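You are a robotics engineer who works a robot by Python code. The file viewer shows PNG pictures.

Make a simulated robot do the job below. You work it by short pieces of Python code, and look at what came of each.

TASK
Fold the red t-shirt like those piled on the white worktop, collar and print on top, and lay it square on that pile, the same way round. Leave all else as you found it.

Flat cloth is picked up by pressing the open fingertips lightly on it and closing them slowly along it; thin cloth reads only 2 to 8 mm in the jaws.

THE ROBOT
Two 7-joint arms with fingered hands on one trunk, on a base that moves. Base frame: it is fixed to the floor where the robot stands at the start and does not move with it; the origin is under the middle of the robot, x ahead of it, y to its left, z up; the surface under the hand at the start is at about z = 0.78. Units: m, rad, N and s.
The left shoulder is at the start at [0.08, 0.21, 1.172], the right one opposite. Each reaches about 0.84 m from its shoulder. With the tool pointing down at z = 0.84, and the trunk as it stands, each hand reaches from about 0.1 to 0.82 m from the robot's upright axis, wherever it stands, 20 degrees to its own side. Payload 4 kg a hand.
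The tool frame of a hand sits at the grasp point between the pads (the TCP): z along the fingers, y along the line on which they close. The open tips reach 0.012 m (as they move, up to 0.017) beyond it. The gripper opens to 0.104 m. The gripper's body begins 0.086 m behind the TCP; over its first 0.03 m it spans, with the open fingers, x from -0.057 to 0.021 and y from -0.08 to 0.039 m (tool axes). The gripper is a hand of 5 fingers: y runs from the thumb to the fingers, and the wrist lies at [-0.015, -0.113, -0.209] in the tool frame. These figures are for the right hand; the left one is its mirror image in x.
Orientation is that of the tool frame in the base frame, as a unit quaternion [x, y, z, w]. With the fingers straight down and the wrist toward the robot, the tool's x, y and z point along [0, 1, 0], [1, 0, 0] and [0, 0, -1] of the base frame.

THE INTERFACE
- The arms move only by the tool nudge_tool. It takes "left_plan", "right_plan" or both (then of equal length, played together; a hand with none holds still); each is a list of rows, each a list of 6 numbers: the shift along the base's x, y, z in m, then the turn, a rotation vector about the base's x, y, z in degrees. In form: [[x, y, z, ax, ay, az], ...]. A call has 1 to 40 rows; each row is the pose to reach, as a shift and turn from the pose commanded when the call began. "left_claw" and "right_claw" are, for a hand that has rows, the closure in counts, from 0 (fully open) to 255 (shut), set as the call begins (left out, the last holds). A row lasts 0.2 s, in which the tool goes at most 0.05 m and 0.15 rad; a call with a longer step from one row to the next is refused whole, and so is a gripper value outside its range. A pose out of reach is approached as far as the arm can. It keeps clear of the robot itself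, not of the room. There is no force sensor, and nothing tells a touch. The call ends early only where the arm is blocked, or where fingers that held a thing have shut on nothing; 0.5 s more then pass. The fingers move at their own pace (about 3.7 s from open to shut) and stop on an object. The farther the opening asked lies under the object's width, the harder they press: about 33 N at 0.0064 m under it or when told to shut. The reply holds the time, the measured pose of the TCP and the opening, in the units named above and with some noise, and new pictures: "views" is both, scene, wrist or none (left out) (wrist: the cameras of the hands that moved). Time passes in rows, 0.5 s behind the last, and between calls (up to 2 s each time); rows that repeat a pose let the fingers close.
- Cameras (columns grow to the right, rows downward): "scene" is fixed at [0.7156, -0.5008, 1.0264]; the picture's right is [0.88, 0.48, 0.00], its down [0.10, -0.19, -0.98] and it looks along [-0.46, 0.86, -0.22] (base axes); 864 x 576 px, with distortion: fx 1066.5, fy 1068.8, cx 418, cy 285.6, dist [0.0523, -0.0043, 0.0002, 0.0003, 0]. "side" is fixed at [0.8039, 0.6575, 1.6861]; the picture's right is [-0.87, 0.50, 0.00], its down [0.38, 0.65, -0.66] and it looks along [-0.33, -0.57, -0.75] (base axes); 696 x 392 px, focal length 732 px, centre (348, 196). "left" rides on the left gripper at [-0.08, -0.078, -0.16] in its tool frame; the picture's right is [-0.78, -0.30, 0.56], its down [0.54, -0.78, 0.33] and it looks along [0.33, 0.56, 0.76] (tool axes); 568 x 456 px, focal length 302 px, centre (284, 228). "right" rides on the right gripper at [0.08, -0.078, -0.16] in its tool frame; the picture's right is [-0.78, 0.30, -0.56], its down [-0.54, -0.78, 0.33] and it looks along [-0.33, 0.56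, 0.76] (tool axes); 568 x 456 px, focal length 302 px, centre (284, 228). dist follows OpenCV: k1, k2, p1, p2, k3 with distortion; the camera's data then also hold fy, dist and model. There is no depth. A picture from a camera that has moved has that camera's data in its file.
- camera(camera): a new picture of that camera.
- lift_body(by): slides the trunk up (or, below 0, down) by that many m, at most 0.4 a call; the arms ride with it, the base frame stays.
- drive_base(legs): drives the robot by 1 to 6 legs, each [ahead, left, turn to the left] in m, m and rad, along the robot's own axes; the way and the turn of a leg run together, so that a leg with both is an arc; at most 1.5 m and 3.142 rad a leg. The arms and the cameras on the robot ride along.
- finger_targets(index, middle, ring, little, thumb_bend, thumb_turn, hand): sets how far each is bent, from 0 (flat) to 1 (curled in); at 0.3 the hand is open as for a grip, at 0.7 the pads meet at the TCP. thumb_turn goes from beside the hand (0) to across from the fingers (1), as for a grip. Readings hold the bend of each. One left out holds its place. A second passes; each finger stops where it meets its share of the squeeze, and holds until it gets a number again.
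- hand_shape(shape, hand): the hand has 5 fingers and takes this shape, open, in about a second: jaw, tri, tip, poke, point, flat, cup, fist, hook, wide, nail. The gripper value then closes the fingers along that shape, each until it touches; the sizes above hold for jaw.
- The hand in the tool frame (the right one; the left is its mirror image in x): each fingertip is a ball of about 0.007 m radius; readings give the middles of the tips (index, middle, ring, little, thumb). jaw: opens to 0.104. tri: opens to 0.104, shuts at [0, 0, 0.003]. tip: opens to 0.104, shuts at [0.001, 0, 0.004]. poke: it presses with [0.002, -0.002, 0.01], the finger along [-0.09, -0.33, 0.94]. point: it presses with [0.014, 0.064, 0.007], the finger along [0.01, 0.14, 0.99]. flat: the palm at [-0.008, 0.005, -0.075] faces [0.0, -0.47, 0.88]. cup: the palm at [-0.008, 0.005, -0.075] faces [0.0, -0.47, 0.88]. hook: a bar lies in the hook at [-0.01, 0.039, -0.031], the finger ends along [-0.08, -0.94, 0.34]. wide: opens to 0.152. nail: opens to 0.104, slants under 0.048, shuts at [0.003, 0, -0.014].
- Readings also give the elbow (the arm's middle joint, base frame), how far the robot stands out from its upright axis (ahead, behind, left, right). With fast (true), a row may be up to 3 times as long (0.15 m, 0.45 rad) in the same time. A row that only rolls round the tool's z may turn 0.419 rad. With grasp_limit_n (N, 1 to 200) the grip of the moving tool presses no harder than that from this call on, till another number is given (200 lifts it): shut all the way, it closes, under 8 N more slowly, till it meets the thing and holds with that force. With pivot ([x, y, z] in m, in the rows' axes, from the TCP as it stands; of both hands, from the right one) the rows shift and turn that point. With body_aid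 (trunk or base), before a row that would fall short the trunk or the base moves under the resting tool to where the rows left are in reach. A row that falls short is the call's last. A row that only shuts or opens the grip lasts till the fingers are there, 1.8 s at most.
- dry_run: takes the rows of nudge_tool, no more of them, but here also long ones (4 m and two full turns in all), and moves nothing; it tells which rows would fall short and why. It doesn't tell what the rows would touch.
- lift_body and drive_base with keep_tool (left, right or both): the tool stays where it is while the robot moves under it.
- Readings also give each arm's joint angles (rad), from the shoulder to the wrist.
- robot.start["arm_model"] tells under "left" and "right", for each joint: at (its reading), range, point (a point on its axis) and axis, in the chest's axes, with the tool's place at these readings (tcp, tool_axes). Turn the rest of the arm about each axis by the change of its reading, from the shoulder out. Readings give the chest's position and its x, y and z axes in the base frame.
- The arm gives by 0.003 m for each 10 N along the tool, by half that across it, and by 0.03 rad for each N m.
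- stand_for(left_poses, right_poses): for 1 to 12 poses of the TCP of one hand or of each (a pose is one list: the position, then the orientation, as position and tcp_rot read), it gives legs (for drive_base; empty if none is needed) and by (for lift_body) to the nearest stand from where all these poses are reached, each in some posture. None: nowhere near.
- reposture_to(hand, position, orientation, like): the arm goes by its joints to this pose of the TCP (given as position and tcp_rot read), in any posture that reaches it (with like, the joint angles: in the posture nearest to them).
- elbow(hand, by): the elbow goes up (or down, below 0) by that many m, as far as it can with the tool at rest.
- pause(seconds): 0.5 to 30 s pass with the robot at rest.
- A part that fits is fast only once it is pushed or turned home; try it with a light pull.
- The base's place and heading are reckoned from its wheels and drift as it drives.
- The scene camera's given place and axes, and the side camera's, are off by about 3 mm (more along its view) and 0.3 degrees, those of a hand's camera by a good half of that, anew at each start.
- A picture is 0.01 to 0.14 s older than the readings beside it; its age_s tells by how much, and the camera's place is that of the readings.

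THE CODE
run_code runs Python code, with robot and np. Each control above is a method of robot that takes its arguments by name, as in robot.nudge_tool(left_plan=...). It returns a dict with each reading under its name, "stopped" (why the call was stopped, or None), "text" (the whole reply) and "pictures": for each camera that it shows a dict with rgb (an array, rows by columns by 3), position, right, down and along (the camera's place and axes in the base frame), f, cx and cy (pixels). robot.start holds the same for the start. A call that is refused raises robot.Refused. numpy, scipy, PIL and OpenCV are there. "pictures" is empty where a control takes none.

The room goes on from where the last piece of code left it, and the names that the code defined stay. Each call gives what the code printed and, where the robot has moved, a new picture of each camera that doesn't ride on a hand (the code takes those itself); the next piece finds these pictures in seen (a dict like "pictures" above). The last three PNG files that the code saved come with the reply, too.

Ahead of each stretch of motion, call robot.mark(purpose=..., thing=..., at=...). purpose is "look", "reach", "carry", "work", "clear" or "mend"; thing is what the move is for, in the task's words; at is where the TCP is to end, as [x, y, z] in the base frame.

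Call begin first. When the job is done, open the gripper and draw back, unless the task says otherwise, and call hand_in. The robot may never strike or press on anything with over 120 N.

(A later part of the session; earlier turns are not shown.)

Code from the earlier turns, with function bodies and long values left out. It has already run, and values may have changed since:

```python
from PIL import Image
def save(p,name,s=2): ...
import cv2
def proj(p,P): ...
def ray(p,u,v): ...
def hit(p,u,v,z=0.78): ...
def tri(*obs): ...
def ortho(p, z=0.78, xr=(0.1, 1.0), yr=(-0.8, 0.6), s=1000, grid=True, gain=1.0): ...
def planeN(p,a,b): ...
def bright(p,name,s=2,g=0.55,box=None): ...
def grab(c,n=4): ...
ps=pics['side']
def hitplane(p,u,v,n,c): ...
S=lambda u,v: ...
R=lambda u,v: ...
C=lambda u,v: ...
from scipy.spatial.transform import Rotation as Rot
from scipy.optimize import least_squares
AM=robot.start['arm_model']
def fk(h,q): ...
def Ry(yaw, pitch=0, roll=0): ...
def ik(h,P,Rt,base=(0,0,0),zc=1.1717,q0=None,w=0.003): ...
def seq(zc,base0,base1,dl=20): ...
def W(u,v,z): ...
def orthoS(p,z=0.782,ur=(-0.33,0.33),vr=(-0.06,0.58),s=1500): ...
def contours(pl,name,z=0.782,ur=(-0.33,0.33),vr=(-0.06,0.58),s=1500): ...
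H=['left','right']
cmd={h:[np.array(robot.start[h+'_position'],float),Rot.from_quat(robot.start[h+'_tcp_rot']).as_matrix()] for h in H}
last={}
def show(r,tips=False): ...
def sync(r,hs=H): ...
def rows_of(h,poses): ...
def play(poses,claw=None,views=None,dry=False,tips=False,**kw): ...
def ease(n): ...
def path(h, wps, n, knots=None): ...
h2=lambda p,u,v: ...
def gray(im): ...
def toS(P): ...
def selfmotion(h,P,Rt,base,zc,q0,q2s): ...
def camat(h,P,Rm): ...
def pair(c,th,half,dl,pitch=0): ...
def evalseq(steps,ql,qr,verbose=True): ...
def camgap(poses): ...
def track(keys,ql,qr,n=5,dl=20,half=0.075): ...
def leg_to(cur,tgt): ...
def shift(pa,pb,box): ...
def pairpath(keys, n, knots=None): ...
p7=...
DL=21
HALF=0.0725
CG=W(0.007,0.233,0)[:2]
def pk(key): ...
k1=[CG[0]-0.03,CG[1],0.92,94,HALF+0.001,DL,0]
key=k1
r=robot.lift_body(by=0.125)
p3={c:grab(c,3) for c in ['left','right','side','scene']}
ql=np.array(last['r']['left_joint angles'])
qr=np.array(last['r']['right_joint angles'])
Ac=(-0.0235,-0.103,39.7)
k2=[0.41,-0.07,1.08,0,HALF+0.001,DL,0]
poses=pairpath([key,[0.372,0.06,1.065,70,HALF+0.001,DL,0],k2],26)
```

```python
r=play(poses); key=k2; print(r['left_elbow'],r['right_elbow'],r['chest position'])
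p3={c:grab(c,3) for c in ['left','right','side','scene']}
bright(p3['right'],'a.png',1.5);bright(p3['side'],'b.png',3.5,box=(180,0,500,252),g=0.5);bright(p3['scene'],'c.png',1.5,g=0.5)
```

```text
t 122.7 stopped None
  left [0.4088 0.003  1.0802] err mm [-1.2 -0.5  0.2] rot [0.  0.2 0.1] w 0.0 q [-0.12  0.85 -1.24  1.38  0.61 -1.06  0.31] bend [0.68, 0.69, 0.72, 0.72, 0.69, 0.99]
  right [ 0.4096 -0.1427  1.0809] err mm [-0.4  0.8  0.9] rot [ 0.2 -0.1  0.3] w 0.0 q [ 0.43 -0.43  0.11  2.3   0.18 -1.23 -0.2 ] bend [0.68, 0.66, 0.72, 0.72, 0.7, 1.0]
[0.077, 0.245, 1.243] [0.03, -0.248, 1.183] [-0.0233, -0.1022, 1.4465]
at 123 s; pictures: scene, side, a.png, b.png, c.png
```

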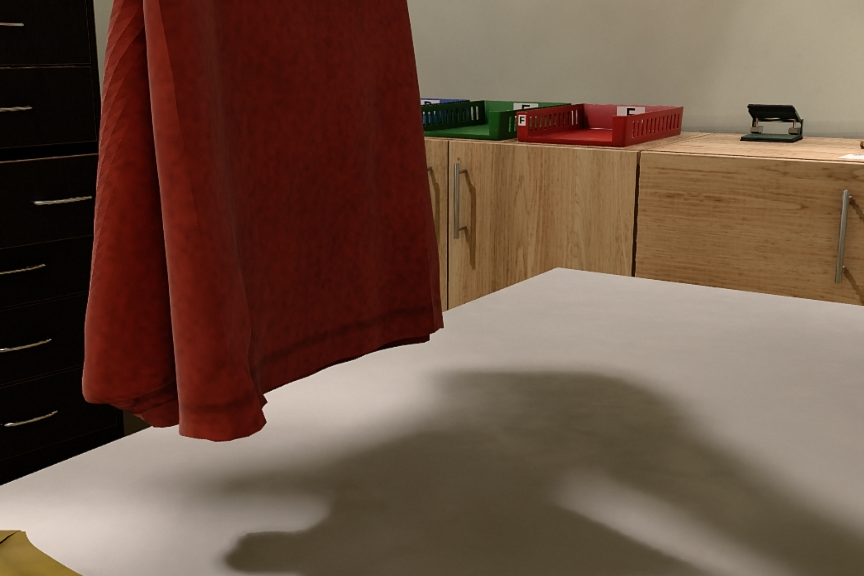

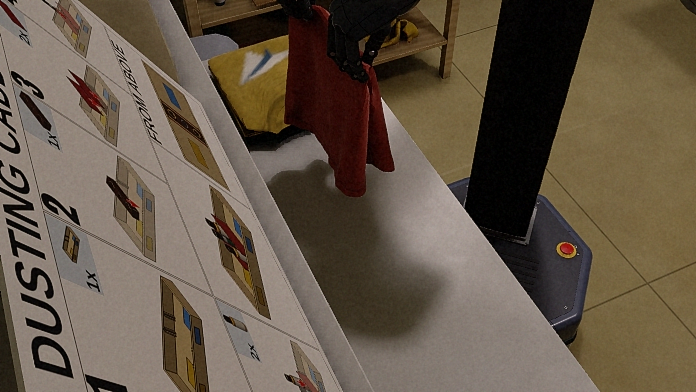

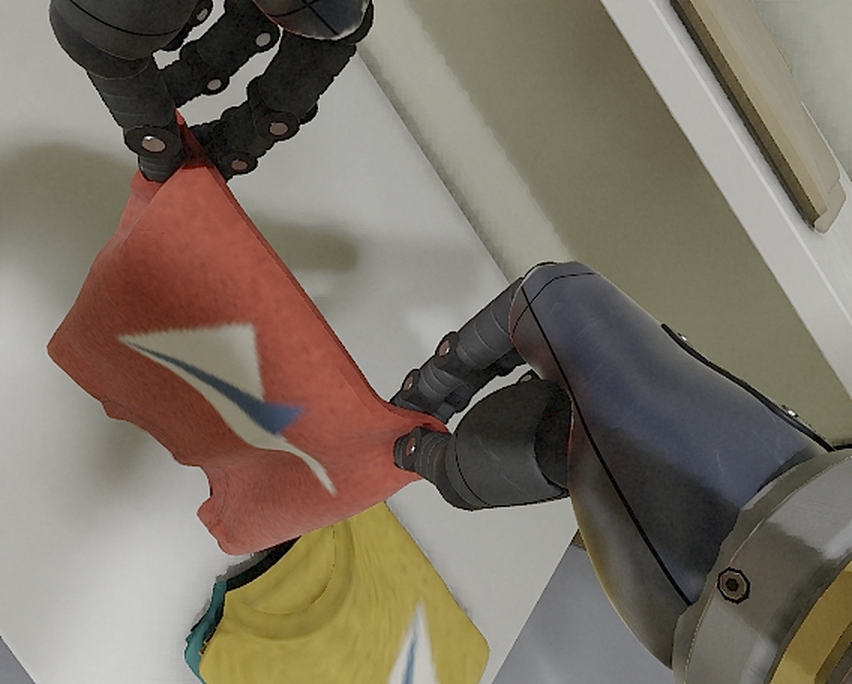

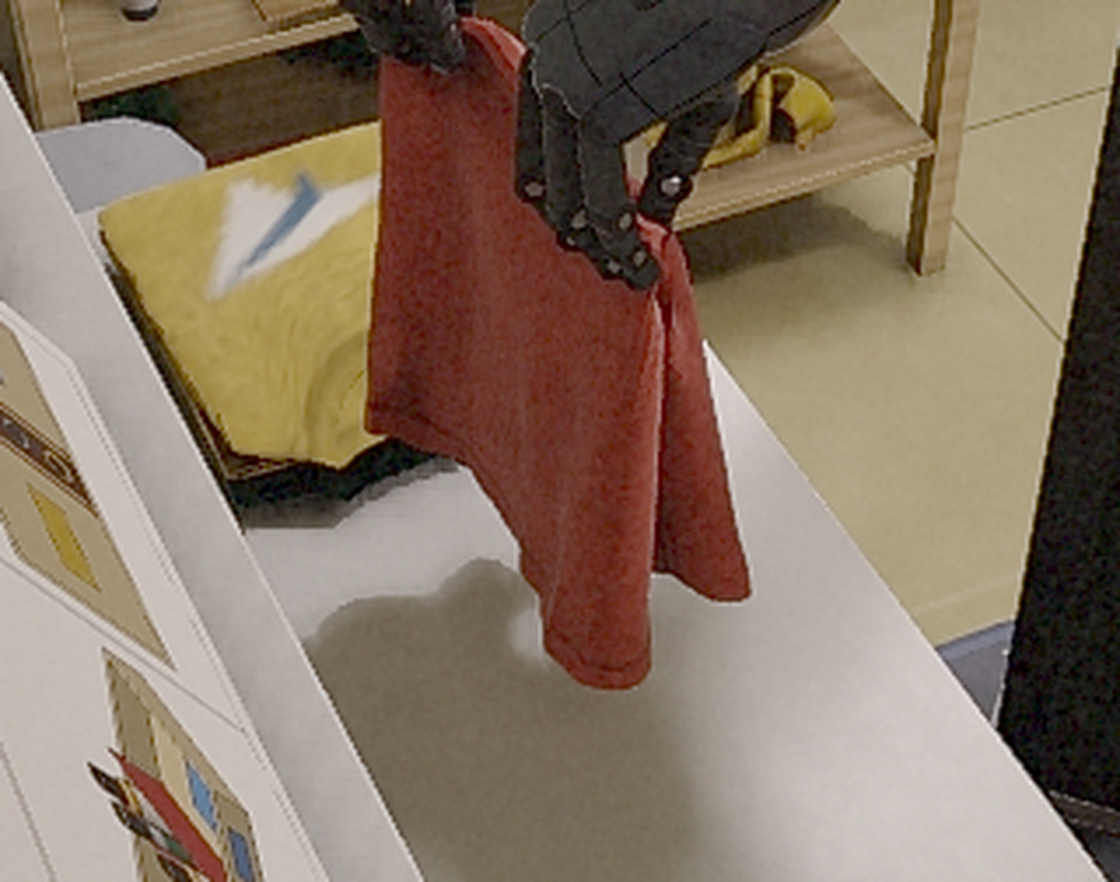

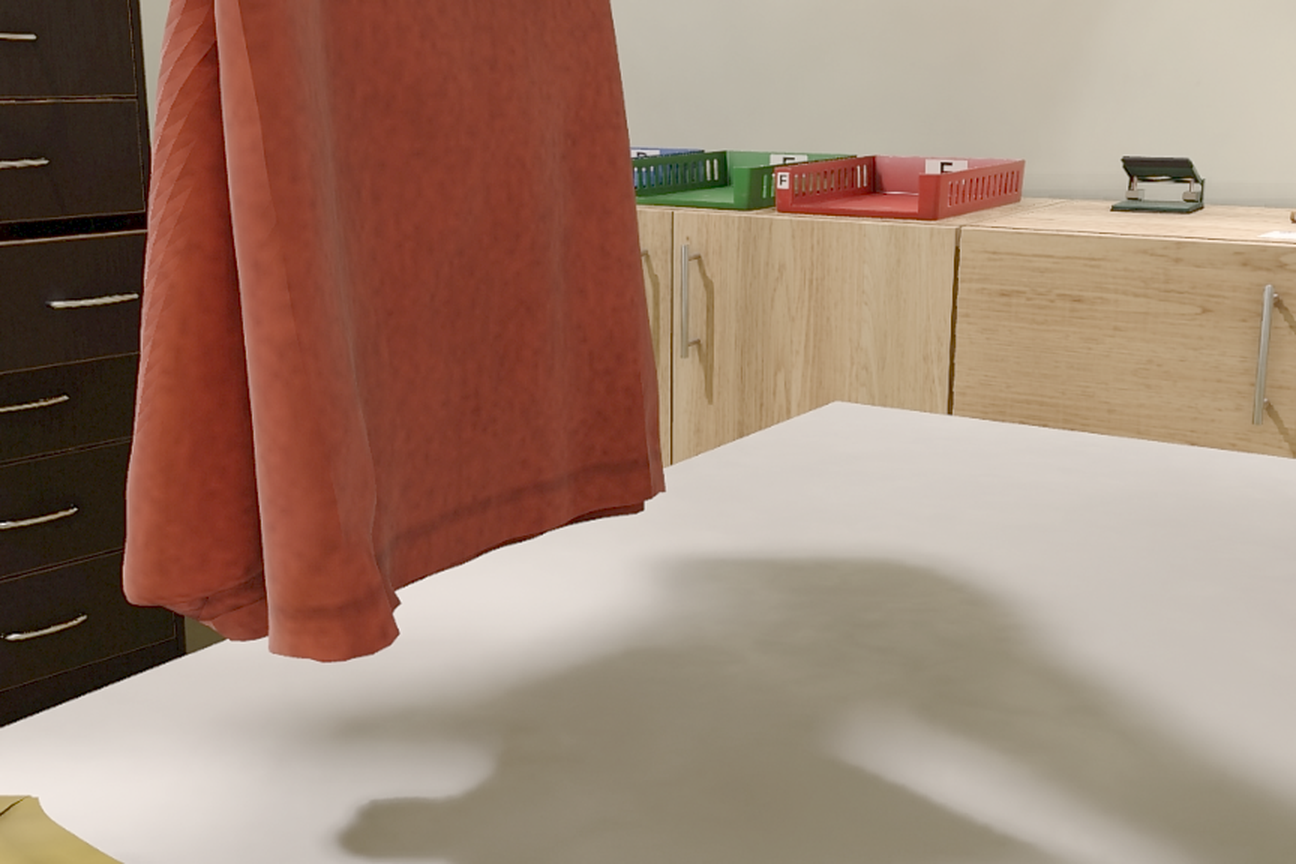

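```python
def jac(h,q):
    p,Rm,_=fk(h,q); J=np.zeros((6,7))
    for i in range(7):
        dq=np.array(q,float);dq[i]+=1e-5;p2,R2,_=fk(h,dq)
        J[:3,i]=(p2-p)/1e-5;J[3:,i]=Rot.from_matrix(R2@Rm.T).as_rotvec()/1e-5
    return p,Rm,J
def pinvik(h,P,Rt,base,zc,q):
    Rb=Rot.from_euler('z',base[2],degrees=True).as_matrix()
    Pl=Rb.T@(np.array(P)-[base[0],base[1],zc]); Rl=Rb.T@Rt; q=np.array(q,float); rg=np.array(AM[h]['range'])
    for it in range(6):
        p,Rm,J=jac(h,q); e=np.r_[Pl-p,Rot.from_matrix(Rl@Rm.T).as_rotvec()]
        if np.linalg.norm(e)<1e-3: break
        free=np.ones(7,bool)
        for k in range(3):
            Jf=J*free; dq=Jf.T@np.linalg.solve(Jf@Jf.T+1e-5*np.eye(6),e)
            bad=free&(((q+dq)<rg[:,0]+0.02)&(dq<0)|((q+dq)>rg[:,1]-0.02)&(dq>0))
            if not bad.any(): break
            free&=~bad
        q=q+np.clip(dq,-0.3,0.3)
    return q,np.linalg.norm(e),np.min(np.minimum(q-rg[:,0],rg[:,1]-q))
def track2(keys,ql,qr,n=10,dl=21,half=0.0735):
    for a,b in zip(keys[:-1],keys[1:]):
        ms=[9,9,0,0]
        for s in np.linspace(0,1,n+1)[1:]:
            bb=np.array(a[2])*(1-s)+np.array(b[2])*s; zc=a[3]*(1-s)+b[3]*s
            c=np.array(a[0])*(1-s)+np.array(b[0])*s; th=a[1]*(1-s)+b[1]*s
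            pp=pair(c,th,half,dl)
            ql,el,ml=pinvik('left',*pp['left'],bb,zc,ql); qr,er,mr=pinvik('right',*pp['right'],bb,zc,qr)
            ms=[min(ms[0],ml),min(ms[1],mr),max(ms[2],el),max(ms[3],er)]
        print('  ->',np.round(b[0],2),b[1],'m %.2f %.2f e %.3f %.3f'%tuple(ms),ql.round(2),qr.round(2))
    return ql,qr
track2([((0.371,0.094,1.045),94,Ac,1.446),((0.372,0.06,1.065),70,Ac,1.446),((0.41,-0.07,1.08),0,Ac,1.446)],[-0.32,0.54,-1.05,1.48,-0.18,-1.96,1.79],[0.16,0.44,-0.06,1.37,0.66,-1.66,-1.31])
ql=np.array(last['r']['left_joint angles']);qr=np.array(last['r']['right_joint angles'])
for B in [(-0.06,-0.21,-33),(-0.08,-0.15,-30),(-0.07,-0.17,-20),(-0.1,-0.1,-35)]:
  print(B)
  track2([((0.41,-0.07,1.08),0,Ac,1.446),((0.41,-0.07,1.08),0,B,1.446),((0.39,-0.16,1.07),-92.5,B,1.446),((0.39,-0.3,0.95),-92.5,B,1.446),((0.39,-0.3,0.95),-92.5,B,1.33),((0.388,-0.44,0.845),-92.5,B,1.33)],ql,qr)
```

```text
-> [0.37 0.06 1.06] 70 m 0.07 0.35 e 0.001 0.000 [-0.09  0.5  -1.21  1.68 -0.18 -1.77  1.4 ] [ 0.22  0.22  0.03  1.72  0.57 -1.62 -1.02]
  -> [ 0.41 -0.07  1.08] 0 m 0.31 0.27 e 0.000 0.000 [-0.11  0.85 -1.25  1.37  0.62 -1.05  0.3 ] [ 0.43 -0.42  0.1   2.29  0.16 -1.24 -0.18]
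(-0.06, -0.21, -33)
  -> [ 0.41 -0.07  1.08] 0 m 0.05 0.34 e 0.053 0.001 [ 1.8   1.68 -2.29  2.    0.6  -0.38  1.08] [-0.74  0.83 -0.71  1.02  0.25 -1.1   0.44]
  -> [ 0.39 -0.16  1.07] -92.5 m 0.02 0.11 e 0.001 0.000 [ 1.06  1.7  -2.45  1.38 -0.24  0.83  1.15] [-1.22  0.97 -0.45  0.64 -0.19 -1.9   2.06]
  -> [ 0.39 -0.3   0.95] -92.5 m 0.10 0.11 e 0.001 0.001 [ 0.64  1.32 -2.43  0.97 -0.23  0.69  1.23] [-0.89  0.6  -0.51  0.86 -0.31 -1.66  1.97]
  -> [ 0.39 -0.3   0.95] -92.5 m 0.13 0.03 e 0.001 0.000 [ 0.71  1.66 -2.42  1.28 -0.2   0.69  1.38] [-0.84  0.66 -0.52  1.18 -0.33 -1.98  1.79]
  -> [ 0.39 -0.44  0.84] -92.5 m 0.15 0.06 e 0.001 0.001 [ 0.24  1.27 -2.37  0.64 -0.17  0.74  1.43] [-0.47  0.39 -0.52  1.19 -0.45 -1.57  1.64]
(-0.08, -0.15, -30)
  -> [ 0.41 -0.07  1.08] 0 m 0.05 0.34 e 0.000 0.001 [ 1.81  1.44 -2.21  2.05  0.53 -0.6   0.96] [-0.57  0.76 -0.64  1.12  0.26 -1.13  0.28]
  -> [ 0.39 -0.16  1.07] -92.5 m 0.11 0.06 e 0.259 0.000 [ 0.43  1.81 -2.45  1.9   0.9  -0.03  0.62] [-1.03  0.84 -0.42  0.88 -0.29 -1.94  1.93]
  -> [ 0.39 -0.3   0.95] -92.5 m 0.11 0.08 e 0.253 0.001 [ 0.24  1.59 -2.45  1.6   0.9  -0.05  0.62] [-0.7   0.51 -0.46  0.97 -0.4  -1.61  1.83]
  -> [ 0.39 -0.3   0.95] -92.5 m 0.11 0.08 e 0.237 0.000 [ 0.3   1.67 -2.45  1.69  0.9  -0.02  0.62] [-0.67  0.58 -0.45  1.28 -0.41 -1.92  1.64]
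  -> [ 0.39 -0.44  0.84] -92.5 m 0.11 0.12 e 0.225 0.000 [ 0.12  1.39 -2.45  1.27  0.6   0.08  0.87] [-0.34  0.37 -0.42  1.2  -0.5  -1.47  1.49]
(-0.07, -0.17, -20)
  -> [ 0.41 -0.07  1.08] 0 m 0.08 0.33 e 0.027 0.000 [ 1.78  0.61 -1.64  1.96  0.61 -1.21  0.05] [-0.44  0.64 -0.63  1.29  0.15 -1.21  0.36]
  -> [ 0.39 -0.16  1.07] -92.5 m 0.12 0.06 e 0.000 0.000 [ 0.82  1.18 -1.62  1.14  1.88 -1.23 -1.45] [-1.25  0.74  0.22  1.01 -0.78 -1.94  1.79]
  -> [ 0.39 -0.3   0.95] -92.5 m 0.47 0.09 e 0.001 0.000 [ 0.22  1.   -1.5   0.51  1.95 -1.04 -1.63] [-1.08  0.38  0.28  1.13 -0.74 -1.6   1.73]
  -> [ 0.39 -0.3   0.95] -92.5 m 0.54 0.12 e 0.001 0.000 [ 0.4   1.19 -1.56  0.91  1.9  -1.11 -1.32] [-1.07  0.45  0.26  1.43 -0.8  -1.89  1.49]
  -> [ 0.39 -0.44  0.84] -92.5 m 0.17 0.16 e 0.035 0.001 [-0.2   1.1  -1.51  0.2   2.14 -1.   -1.57] [-0.85  0.21  0.39  1.38 -0.71 -1.45  1.4 ]
(-0.1, -0.1, -35)
  -> [ 0.41 -0.07  1.08] 0 m 0.14 0.34 e 0.144 0.001 [ 1.72  0.32 -1.62  1.77  0.21 -1.12  0.14] [-0.57  0.82 -0.6   1.    0.36 -1.07  0.11]
  -> [ 0.39 -0.16  1.07] -92.5 m 0.05 0.14 e 0.113 0.000 [ 1.03  1.11 -1.53  1.17  1.76 -1.25 -1.37] [-0.98  0.84 -0.43  0.88 -0.31 -1.87  1.82]
  -> [ 0.39 -0.3   0.95] -92.5 m 0.44 0.16 e 0.000 0.001 [ 0.4   0.98 -1.39  0.47  1.86 -1.03 -1.6 ] [-0.67  0.58 -0.45  0.88 -0.4  -1.5   1.73]
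  -> [ 0.39 -0.3   0.95] -92.5 m 0.50 0.20 e 0.001 0.000 [ 0.59  1.15 -1.46  0.88  1.79 -1.13 -1.26] [-0.63  0.64 -0.44  1.2  -0.4  -1.81  1.54]
  -> [ 0.39 -0.44  0.84] -92.5 m 0.06 0.24 e 0.039 0.001 [-0.05  1.11 -1.35  0.09  2.03 -1.01 -1.59] [-0.34  0.5  -0.41  1.02 -0.44 -1.36  1.42]
at 123 s; pictures: none, as the robot has not moved
```

```python
def swivel(h,P,Rt,base,zc,q,j,val,n=15):
    Rb=Rot.from_euler('z',base[2],degrees=True).as_matrix()
    Pl=Rb.T@(np.array(P)-[base[0],base[1],zc]); Rl=Rb.T@Rt; q=np.array(q,float)
    for t in np.linspace(q[j],val,n):
        def f(x):
            p,Rm,_=fk(h,x); return np.r_[(p-Pl)*3,Rot.from_matrix(Rm@Rl.T).as_rotvec(),x[j]-t]
        q=least_squares(f,q).x
    return q,fk(h,q)[2][3][2]+zc
for q3 in (-0.5,-0.2,0.0):
    ql2,ez=swivel('left',*cmd['left'],Ac,1.446,ql,2,q3); print('q3',q3,ql2.round(2),'elbow z',round(ez,3))
    for B in [(-0.06,-0.21,-33),(-0.07,-0.19,-27)]:
        print(B)
        track2([((0.41,-0.07,1.08),0,Ac,1.446),((0.41,-0.07,1.08),0,B,1.446),((0.39,-0.16,1.07),-92.5,B,1.446),((0.39,-0.3,0.95),-92.5,B,1.446),((0.39,-0.3,0.95),-92.5,B,1.35),((0.388,-0.44,0.845),-92.5,B,1.35)],ql2,qr)
```

```text
q3 -0.5 [-0.48  0.56 -0.5   1.37  0.31 -1.22 -0.06] elbow z 1.183
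(-0.06, -0.21, -33)
  -> [ 0.41 -0.07  1.08] 0 m 0.42 0.34 e 0.000 0.001 [ 0.77 -0.04  0.42  2.03  0.53 -1.59 -0.85] [-0.74  0.83 -0.71  1.02  0.25 -1.1   0.44]
  -> [ 0.39 -0.16  1.07] -92.5 m 0.03 0.11 e 0.000 0.000 [ 0.9   0.52 -0.43  1.38  0.89 -1.97 -1.63] [-1.22  0.97 -0.45  0.64 -0.19 -1.9   2.06]
  -> [ 0.39 -0.3   0.95] -92.5 m 0.09 0.11 e 0.001 0.001 [ 0.55  0.52 -0.51  0.97  0.9  -1.45 -1.62] [-0.89  0.6  -0.51  0.86 -0.31 -1.66  1.97]
  -> [ 0.39 -0.3   0.95] -92.5 m 0.33 0.08 e 0.000 0.000 [ 0.58  0.56 -0.49  1.24  0.91 -1.67 -1.41] [-0.84  0.64 -0.52  1.14 -0.33 -1.93  1.82]
  -> [ 0.39 -0.44  0.84] -92.5 m 0.38 0.11 e 0.001 0.001 [ 0.14  0.77 -0.49  0.55  1.03 -1.17 -1.52] [-0.49  0.39 -0.52  1.12 -0.46 -1.52  1.68]
(-0.07, -0.19, -27)
  -> [ 0.41 -0.07  1.08] 0 m 0.50 0.33 e 0.000 0.001 [ 0.63 -0.03  0.26  2.02  0.45 -1.51 -0.7 ] [-0.6   0.76 -0.67  1.13  0.21 -1.15  0.4 ]
  -> [ 0.39 -0.16  1.07] -92.5 m 0.03 0.04 e 0.000 0.000 [ 0.44  0.57 -0.04  1.26  0.69 -1.98 -1.68] [-1.09  0.88 -0.41  0.8  -0.25 -1.96  2.02]
  -> [ 0.39 -0.3   0.95] -92.5 m 0.08 0.06 e 0.001 0.001 [ 0.14  0.63 -0.1   0.76  0.71 -1.44 -1.69] [-0.76  0.52 -0.46  0.97 -0.38 -1.68  1.92]
  -> [ 0.39 -0.3   0.95] -92.5 m 0.32 0.07 e 0.000 0.000 [ 0.15  0.65 -0.09  1.06  0.71 -1.68 -1.5 ] [-0.72  0.56 -0.46  1.24 -0.4  -1.94  1.77]
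  -> [ 0.39 -0.44  0.84] -92.5 m 0.20 0.10 e 0.012 0.001 [-0.13  0.94 -0.14  0.24  0.83 -1.12 -1.64] [-0.38  0.32 -0.43  1.2  -0.52 -1.5   1.61]
q3 -0.2 [-0.68  0.52 -0.2   1.37  0.22 -1.25 -0.17] elbow z 1.177
(-0.06, -0.21, -33)
  -> [ 0.41 -0.07  1.08] 0 m 0.43 0.34 e 0.001 0.001 [ 0.43 -0.05  0.74  2.03  0.55 -1.58 -0.83] [-0.74  0.83 -0.71  1.02  0.25 -1.1   0.44]
  -> [ 0.39 -0.16  1.07] -92.5 m 0.04 0.11 e 0.000 0.000 [ 0.9   0.52 -0.44  1.38  0.9  -1.97 -1.63] [-1.22  0.97 -0.45  0.64 -0.19 -1.9   2.06]
  -> [ 0.39 -0.3   0.95] -92.5 m 0.09 0.11 e 0.001 0.001 [ 0.55  0.52 -0.52  0.97  0.9  -1.45 -1.62] [-0.89  0.6  -0.51  0.86 -0.31 -1.66  1.97]
  -> [ 0.39 -0.3   0.95] -92.5 m 0.34 0.08 e 0.000 0.000 [ 0.58  0.57 -0.5   1.24  0.91 -1.67 -1.41] [-0.84  0.64 -0.52  1.14 -0.33 -1.93  1.82]
  -> [ 0.39 -0.44  0.84] -92.5 m 0.39 0.11 e 0.001 0.001 [ 0.14  0.77 -0.49  0.55  1.03 -1.16 -1.52] [-0.49  0.39 -0.52  1.12 -0.46 -1.52  1.68]
(-0.07, -0.19, -27)
  -> [ 0.41 -0.07  1.08] 0 m 0.50 0.33 e 0.000 0.001 [ 0.3  -0.04  0.58  2.02  0.45 -1.51 -0.69] [-0.6   0.76 -0.67  1.13  0.21 -1.15  0.4 ]
  -> [ 0.39 -0.16  1.07] -92.5 m 0.03 0.04 e 0.000 0.000 [ 0.46  0.57 -0.08  1.26  0.71 -1.97 -1.67] [-1.09  0.88 -0.41  0.8  -0.25 -1.96  2.02]
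  -> [ 0.39 -0.3   0.95] -92.5 m 0.09 0.06 e 0.001 0.001 [ 0.16  0.63 -0.13  0.76  0.73 -1.43 -1.68] [-0.76  0.52 -0.46  0.97 -0.38 -1.68  1.92]
  -> [ 0.39 -0.3   0.95] -92.5 m 0.33 0.07 e 0.000 0.000 [ 0.17  0.65 -0.13  1.06  0.73 -1.67 -1.49] [-0.72  0.56 -0.46  1.24 -0.4  -1.94  1.77]
  -> [ 0.39 -0.44  0.84] -92.5 m 0.20 0.10 e 0.012 0.001 [-0.13  0.94 -0.17  0.24  0.86 -1.12 -1.64] [-0.38  0.32 -0.43  1.2  -0.52 -1.5   1.61]
q3 0.0 [-0.81  0.52  0.    1.37  0.16 -1.26 -0.24] elbow z 1.176
(-0.06, -0.21, -33)
  -> [ 0.41 -0.07  1.08] 0 m 0.44 0.34 e 0.001 0.001 [ 0.22 -0.07  0.94  2.03  0.56 -1.57 -0.81] [-0.74  0.83 -0.71  1.02  0.25 -1.1   0.44]
  -> [ 0.39 -0.16  1.07] -92.5 m 0.03 0.11 e 0.000 0.000 [ 0.91  0.52 -0.46  1.38  0.91 -1.96 -1.62] [-1.22  0.97 -0.45  0.64 -0.19 -1.9   2.06]
  -> [ 0.39 -0.3   0.95] -92.5 m 0.09 0.11 e 0.001 0.001 [ 0.56  0.53 -0.53  0.97  0.91 -1.44 -1.61] [-0.89  0.6  -0.51  0.86 -0.31 -1.66  1.97]
  -> [ 0.39 -0.3   0.95] -92.5 m 0.34 0.08 e 0.000 0.000 [ 0.59  0.57 -0.52  1.24  0.92 -1.67 -1.41] [-0.84  0.64 -0.52  1.14 -0.33 -1.93  1.82]
  -> [ 0.39 -0.44  0.84] -92.5 m 0.39 0.11 e 0.001 0.001 [ 0.14  0.77 -0.51  0.55  1.04 -1.16 -1.52] [-0.49  0.39 -0.52  1.12 -0.46 -1.52  1.68]
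(-0.07, -0.19, -27)
  -> [ 0.41 -0.07  1.08] 0 m 0.51 0.33 e 0.001 0.001 [ 0.1  -0.04  0.77  2.02  0.46 -1.5  -0.68] [-0.6   0.76 -0.67  1.13  0.21 -1.15  0.4 ]
  -> [ 0.39 -0.16  1.07] -92.5 m 0.03 0.04 e 0.000 0.000 [ 0.49  0.57 -0.13  1.26  0.74 -1.96 -1.65] [-1.09  0.88 -0.41  0.8  -0.25 -1.96  2.02]
  -> [ 0.39 -0.3   0.95] -92.5 m 0.10 0.06 e 0.001 0.001 [ 0.18  0.63 -0.18  0.76  0.76 -1.42 -1.67] [-0.76  0.52 -0.46  0.97 -0.38 -1.68  1.92]
  -> [ 0.39 -0.3   0.95] -92.5 m 0.34 0.07 e 0.000 0.000 [ 0.2   0.65 -0.18  1.06  0.76 -1.66 -1.48] [-0.72  0.56 -0.46  1.24 -0.4  -1.94  1.77]
  -> [ 0.39 -0.44  0.84] -92.5 m 0.20 0.10 e 0.012 0.001 [-0.12  0.94 -0.22  0.24  0.9  -1.11 -1.64] [-0.38  0.32 -0.43  1.2  -0.52 -1.5   1.61]
at 123 s; pictures: none, as the robot has not moved
```

```python
pr=p3['right']
bright(pr,'a.png',4,box=(380,0,568,230),g=0.7)
def line_from_planes(pa,a1,a2,pb,b1,b2):
    na=np.cross(ray(pa,*a1),ray(pa,*a2));nb=np.cross(ray(pb,*b1),ray(pb,*b2))
    d=np.cross(na,nb);d/=np.linalg.norm(d)
    X=np.linalg.solve(np.array([na,nb,[0,1,0]]),[na@pa['position'],nb@pb['position'],-0.2]); return X,d
# shelf top front edge in the side picture, lower front edge in the right picture
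for b1,b2 in [((600/1.5,0),(852/1.5,368/1.5)),((618/1.5,0),(852/1.5,330/1.5))]:
    X,d=line_from_planes(ps,(169.5,0),(374,391),pr,b1,b2); print(X,d,X@[0.996,-0.087,0])
ims=[np.array(ortho(p,z=0.817,xr=(0.24,0.56),yr=(-0.5,-0.14),s=1800)) for p in (pr,p7['side'])]
Image.fromarray(np.hstack(ims)).save('c.png')
```

```text
[ 0.59840331 -0.2         1.17430069] [ 0.08595198  0.99588973 -0.02856417] 0.6134096974370301
[ 0.60041694 -0.2         1.18251509] [ 0.08264538  0.99569449 -0.04197876] 0.6154152761058891
at 123 s; pictures: a.png, c.png
```

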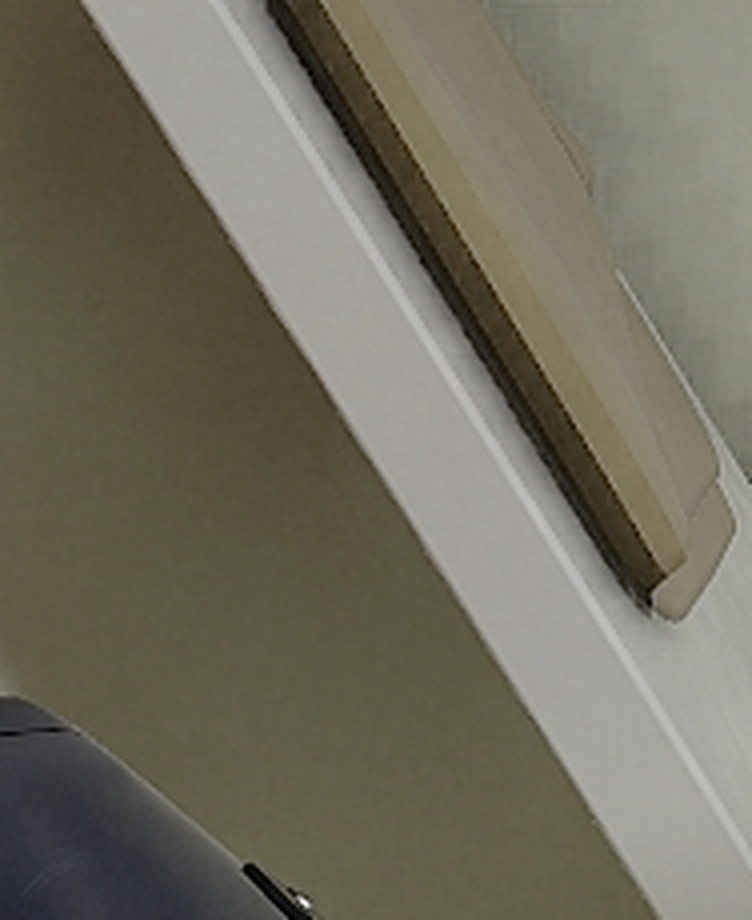

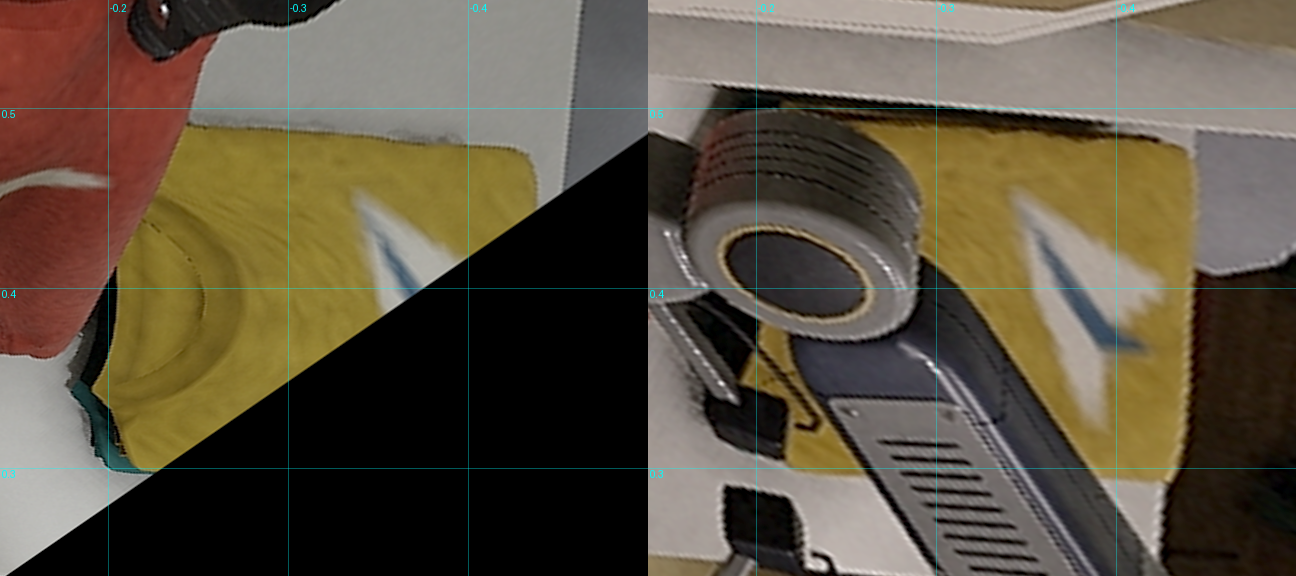

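```python
r=robot.elbow(hand='left',by=-0.063); show(r); print(r['left_elbow'])
ql=np.array(r['left_joint angles']);qr=np.array(r['right_joint angles'])
B=(-0.06,-0.21,-34)
track2([((0.41,-0.07,1.08),0,Ac,1.446),((0.41,-0.07,1.08),0,B,1.446),((0.395,-0.13,1.05),-92.8,B,1.446),((0.39,-0.3,0.95),-92.8,B,1.446),((0.39,-0.3,0.95),-92.8,B,1.37),((0.388,-0.43,0.845),-92.8,B,1.37)],ql,qr)
print(leg_to(r['robot x, y, heading'],B))
```

```text
t 125.1 stopped None
  left [0.4093 0.004  1.0805] err mm [-0.7  0.5  0.5] rot [0.  0.2 0.2] w 0.0 q [-0.45  0.57 -0.56  1.38  0.32 -1.22 -0.03] bend [0.68, 0.69, 0.72, 0.72, 0.69, 0.99]
  right [ 0.4096 -0.1428  1.0812] err mm [-0.4  0.7  1.2] rot [ 0.2 -0.3  0.3] w 0.0 q [ 0.43 -0.43  0.11  2.3   0.18 -1.23 -0.2 ] bend [0.67, 0.66, 0.72, 0.72, 0.7, 1.0]
[0.043, 0.156, 1.185]
  -> [ 0.41 -0.07  1.08] 0 m 0.41 0.34 e 0.000 0.001 [ 0.85 -0.04  0.37  2.03  0.54 -1.6  -0.86] [-0.75  0.84 -0.71  1.    0.26 -1.1   0.43]
  -> [ 0.4  -0.13  1.05] -92.8 m 0.03 0.23 e 0.000 0.000 [ 1.01  0.52 -0.46  1.32  0.88 -1.96 -1.74] [-1.34  1.13 -0.44  0.26 -0.14 -1.72  2.13]
  -> [ 0.39 -0.3   0.95] -92.8 m 0.09 0.24 e 0.001 0.001 [ 0.59  0.52 -0.54  0.98  0.91 -1.45 -1.62] [-0.9   0.62 -0.54  0.84 -0.29 -1.66  1.98]
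  -> [ 0.39 -0.3   0.95] -92.8 m 0.38 0.14 e 0.000 0.000 [ 0.62  0.55 -0.53  1.21  0.91 -1.63 -1.45] [-0.85  0.64 -0.54  1.08 -0.3  -1.87  1.86]
  -> [ 0.39 -0.43  0.84] -92.8 m 0.43 0.17 e 0.001 0.001 [ 0.17  0.75 -0.51  0.51  1.06 -1.14 -1.58] [-0.53  0.42 -0.55  1.02 -0.43 -1.48  1.75]
[-0.04365477852476353, -0.11014677157454063, -1.2854119456780722]
at 125 s; pictures: scene, side
```

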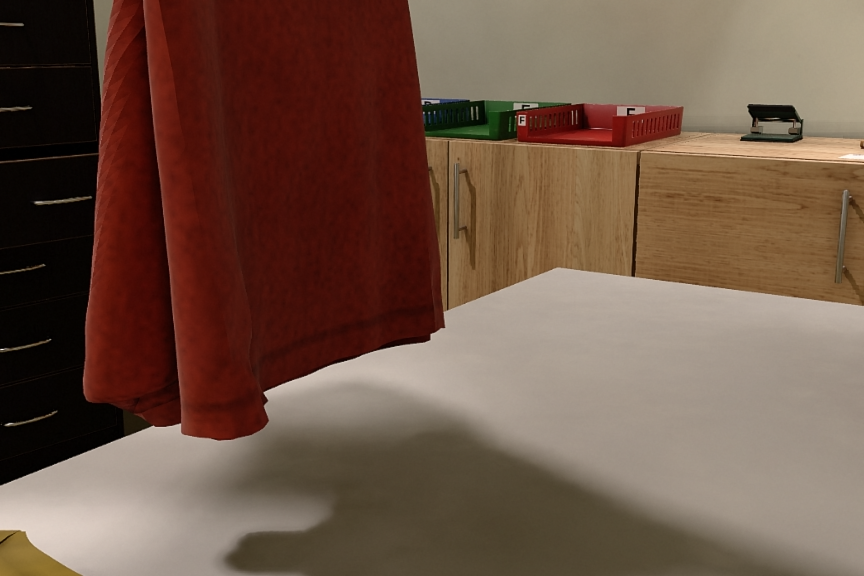

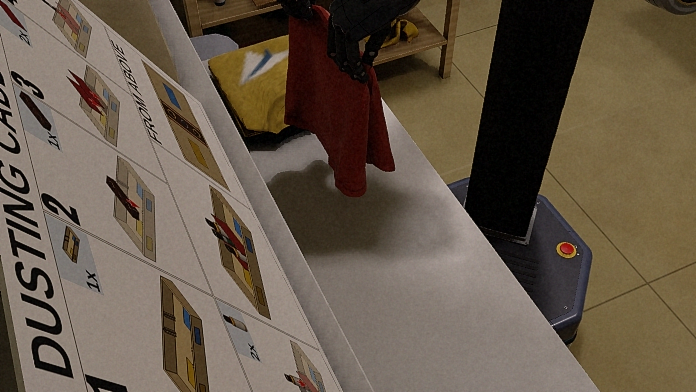

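```python
B=(-0.052,-0.195,-33)
pb={c:p3[c] for c in p3}
r=robot.drive_base(legs=[leg_to(r['robot x, y, heading'],B)],keep_tool='both'); show(r); print(r['robot x, y, heading'],r['left_elbow'],r['right_elbow'],r['chest position'])
p3={c:grab(c,3) for c in ['left','right','side','scene']}
ims=[np.array(ortho(p,z=0.817,xr=(0.24,0.56),yr=(-0.5,-0.14),s=1800)) for p in (pb['right'],p3['right'])]
Image.fromarray(np.hstack(ims)).save('c.png')
a,b=[cv2.cvtColor(np.array(ortho(p,z=0.817,xr=(0.40,0.52),yr=(-0.46,-0.27),s=2000,grid=False)),cv2.COLOR_RGB2GRAY).astype('f4') for p in (pb['right'],p3['right'])]
print(cv2.phaseCorrelate(a,b,cv2.createHanningWindow(a.shape[::-1],cv2.CV_32F)))
```

```text
t 136.6 stopped None
  left [0.4096 0.0051 1.0803] err mm [-0.4  1.6  0.3] rot [-0.1  0.1  0.4] w 0.0 q [ 0.71 -0.12  0.42  2.09  0.54 -1.55 -0.79] bend [0.68, 0.69, 0.72, 0.72, 0.69, 0.99]
  right [ 0.4102 -0.1415  1.0813] err mm [0.2 2.  1.3] rot [ 0.2 -0.1 -0.1] w 0.0 q [-0.68  0.77 -0.71  1.13  0.22 -1.14  0.42] bend [0.67, 0.66, 0.72, 0.72, 0.7, 1.0]
[-0.0493, -0.1948, -0.57] [0.076, -0.076, 1.151] [0.099, -0.404, 1.221] [-0.0497, -0.1928, 1.4469]
((-9.701161746876238, -6.510576510928445), 0.414977964758873)
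at 138 s; pictures: scene, side, c.png
```

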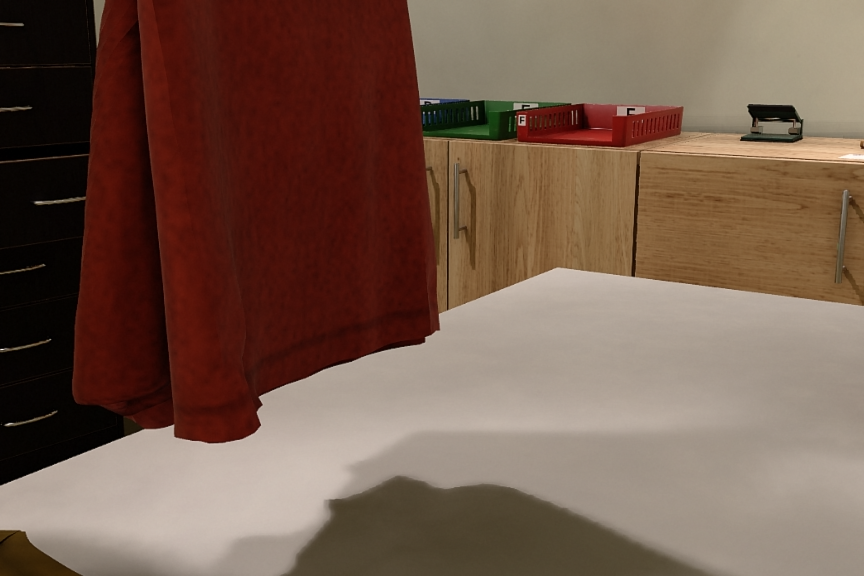

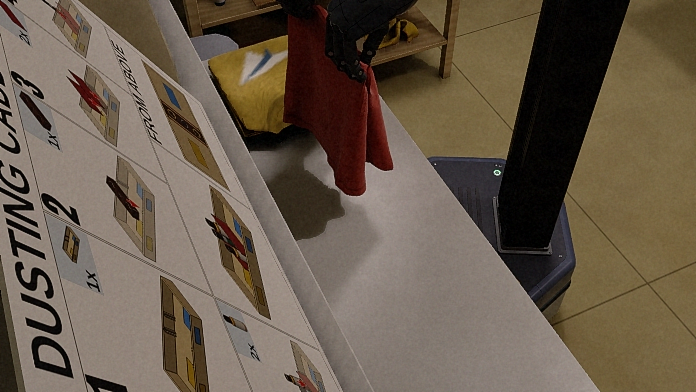

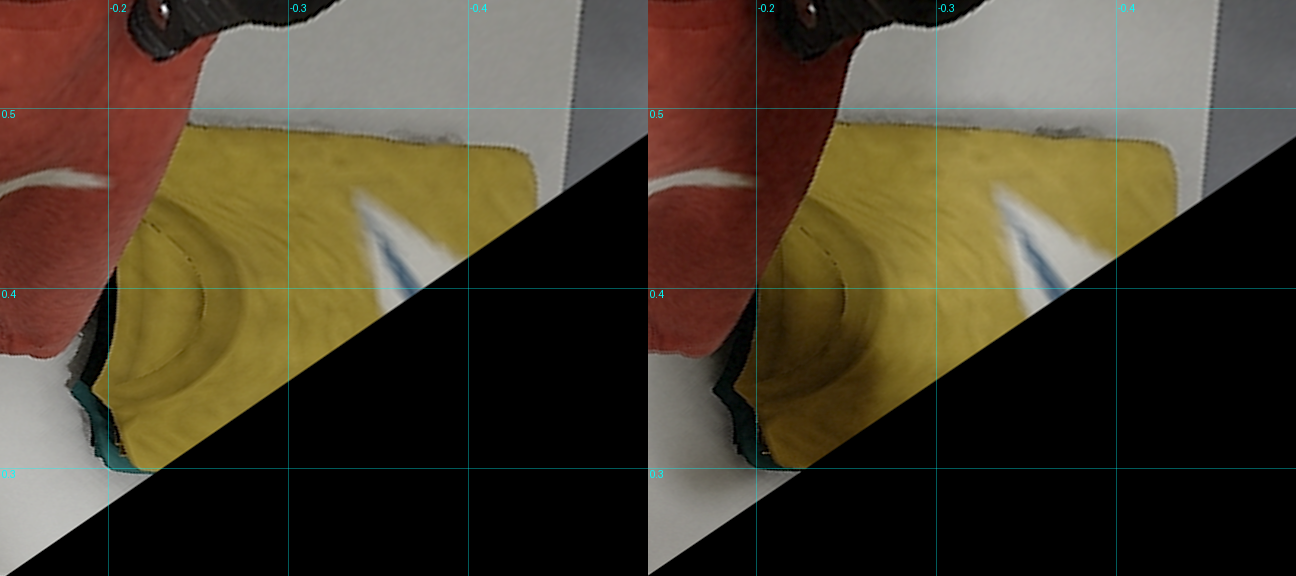

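```python
r=last['r']; print(r['clock'],r['left_position'],r['right_position'])
sync(r)
for h in H: cmd[h][0]=cmd[h][0]+[0.0006,-0.0004,-0.0007]
c0=(cmd['left'][0]+cmd['right'][0])/2; print(c0,np.linalg.norm(cmd['left'][0]-cmd['right'][0]))
HF=HALF+0.001; TH=-92.3
key=[*c0,0,HF,DL,0]
k3=[0.396,-0.115,1.04,TH,HF,DL,0]
poses=pairpath([key,[0.398,-0.095,1.06,-55,HF,DL,0],k3],26)
print(camgap(poses))
print('max wrist p',max((P+Rm@[0.015,-0.113,-0.209])@[0.996,-0.087,0] for P,Rm in poses['left']))
ql=np.array(r['left_joint angles']);qr=np.array(r['right_joint angles'])
Bc=(-0.0497,-0.1935,-32.66)
track2([(c0,0,Bc,1.447),((0.398,-0.095,1.06),-55,Bc,1.447),(k3[:3],TH,Bc,1.447),((0.396,-0.21,1.008),TH,Bc,1.447),((0.392,-0.3,0.95),TH,Bc,1.447),((0.388,-0.425,0.845),TH,Bc,1.35)],ql,qr)
d=play(poses,dry=True)
```

```text
136.6 [0.4096, 0.0051, 1.0803] [0.4102, -0.1415, 1.0813]
[ 0.4105 -0.0686  1.0801] 0.14660463839865367
0.054
max wrist p 0.5275510323016808
  -> [ 0.4  -0.1   1.06] -55 m 0.06 0.34 e 0.001 0.000 [ 0.67  0.28  0.32  1.63  0.59 -1.95 -1.52] [-1.02  0.75 -0.63  1.05 -0.23 -1.67  1.52]
  -> [ 0.4  -0.12  1.04] -92.3 m 0.02 0.22 e 0.000 0.001 [ 0.86  0.46 -0.28  1.33  0.77 -1.98 -1.79] [-1.32  1.05 -0.43  0.37 -0.16 -1.75  2.14]
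  -> [ 0.4  -0.21  1.01] -92.3 m 0.05 0.18 e 0.000 0.001 [ 0.65  0.44 -0.33  1.24  0.79 -1.75 -1.65] [-1.06  0.75 -0.49  0.82 -0.25 -1.82  2.02]
  -> [ 0.39 -0.3   0.95] -92.3 m 0.28 0.20 e 0.000 0.000 [ 0.42  0.5  -0.37  0.98  0.82 -1.45 -1.61] [-0.83  0.54 -0.52  0.95 -0.34 -1.67  1.94]
  -> [ 0.39 -0.42  0.84] -92.3 m 0.57 0.34 e 0.000 0.000 [ 0.09  0.72 -0.37  0.61  0.92 -1.19 -1.51] [-0.47  0.34 -0.5   1.18 -0.48 -1.52  1.66]
every row is in reach
left fingertips at the last pose, as now bent (base frame): [[0.459, -0.123, 1.036], [0.471, -0.127, 1.036], [0.492, -0.13, 1.041], [0.507, -0.137, 1.053], [0.467, -0.108, 1.038]]
right fingertips at the last pose, as now bent (base frame): [[0.329, -0.117, 1.036], [0.315, -0.125, 1.034], [0.295, -0.123, 1.041], [0.282, -0.129, 1.053], [0.314, -0.107, 1.038]]
at 138 s; pictures: scene, side
```

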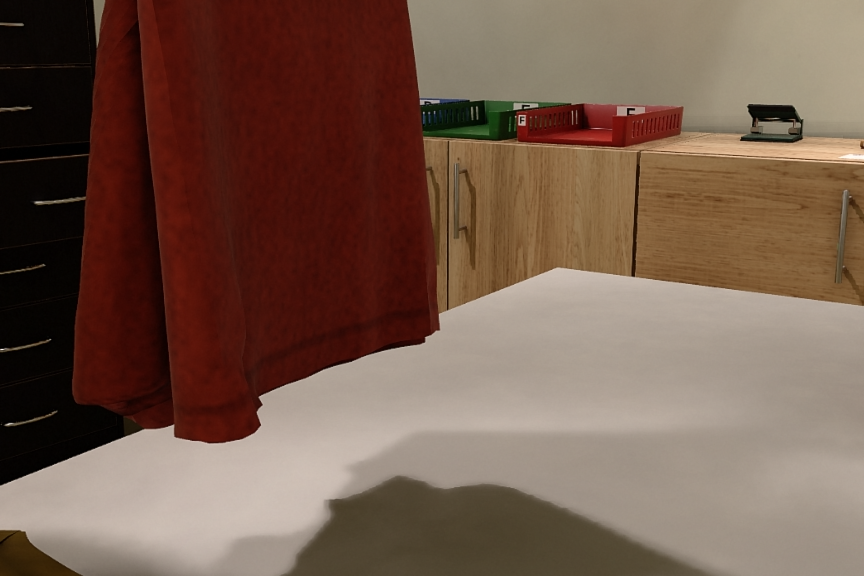

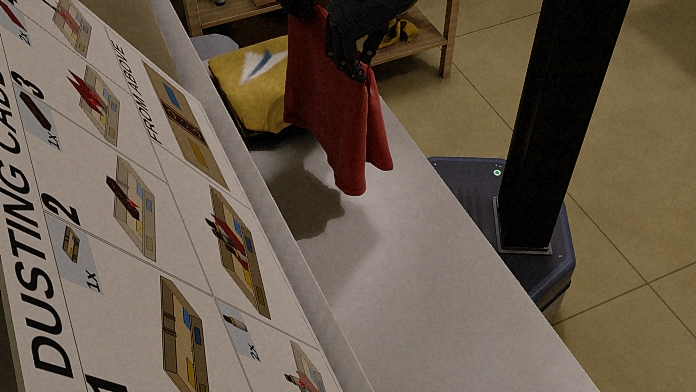

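```python
robot.mark(purpose='carry',thing='red t-shirt onto the pile',at=[0.315,-0.42,0.845])
r=play(poses); key=k3; print(r['left_elbow'],r['right_elbow'],r['chest position'])
p8={c:grab(c,3) for c in ['left','right','side','scene']}
bright(p8['left'],'a.png',1.5);bright(p8['right'],'b.png',1.5);bright(p8['side'],'c.png',4,box=(180,0,460,220),g=0.5)
```

```text
t 144.9 stopped None
  left [ 0.4689 -0.1182  1.0412] err mm [-0.5 -0.3  1.2] rot [-0.2  0.3  0.1] w 0.0 q [-1.72 -0.84  1.74  1.35  1.48 -1.54 -1.56] bend [0.67, 0.7, 0.72, 0.72, 0.7, 0.98]
  right [ 0.3229 -0.1123  1.0413] err mm [ 0.3 -0.2  1.3] rot [-0.2 -0.2 -0.2] w 0.0 q [-1.32  1.04 -0.41  0.4  -0.19 -1.77  2.14] bend [0.68, 0.65, 0.71, 0.72, 0.7, 1.0]
[0.259, 0.119, 1.245] [0.089, -0.249, 1.28] [-0.0489, -0.1921, 1.4472]
at 145 s; pictures: scene, side, a.png, b.png, c.png
```

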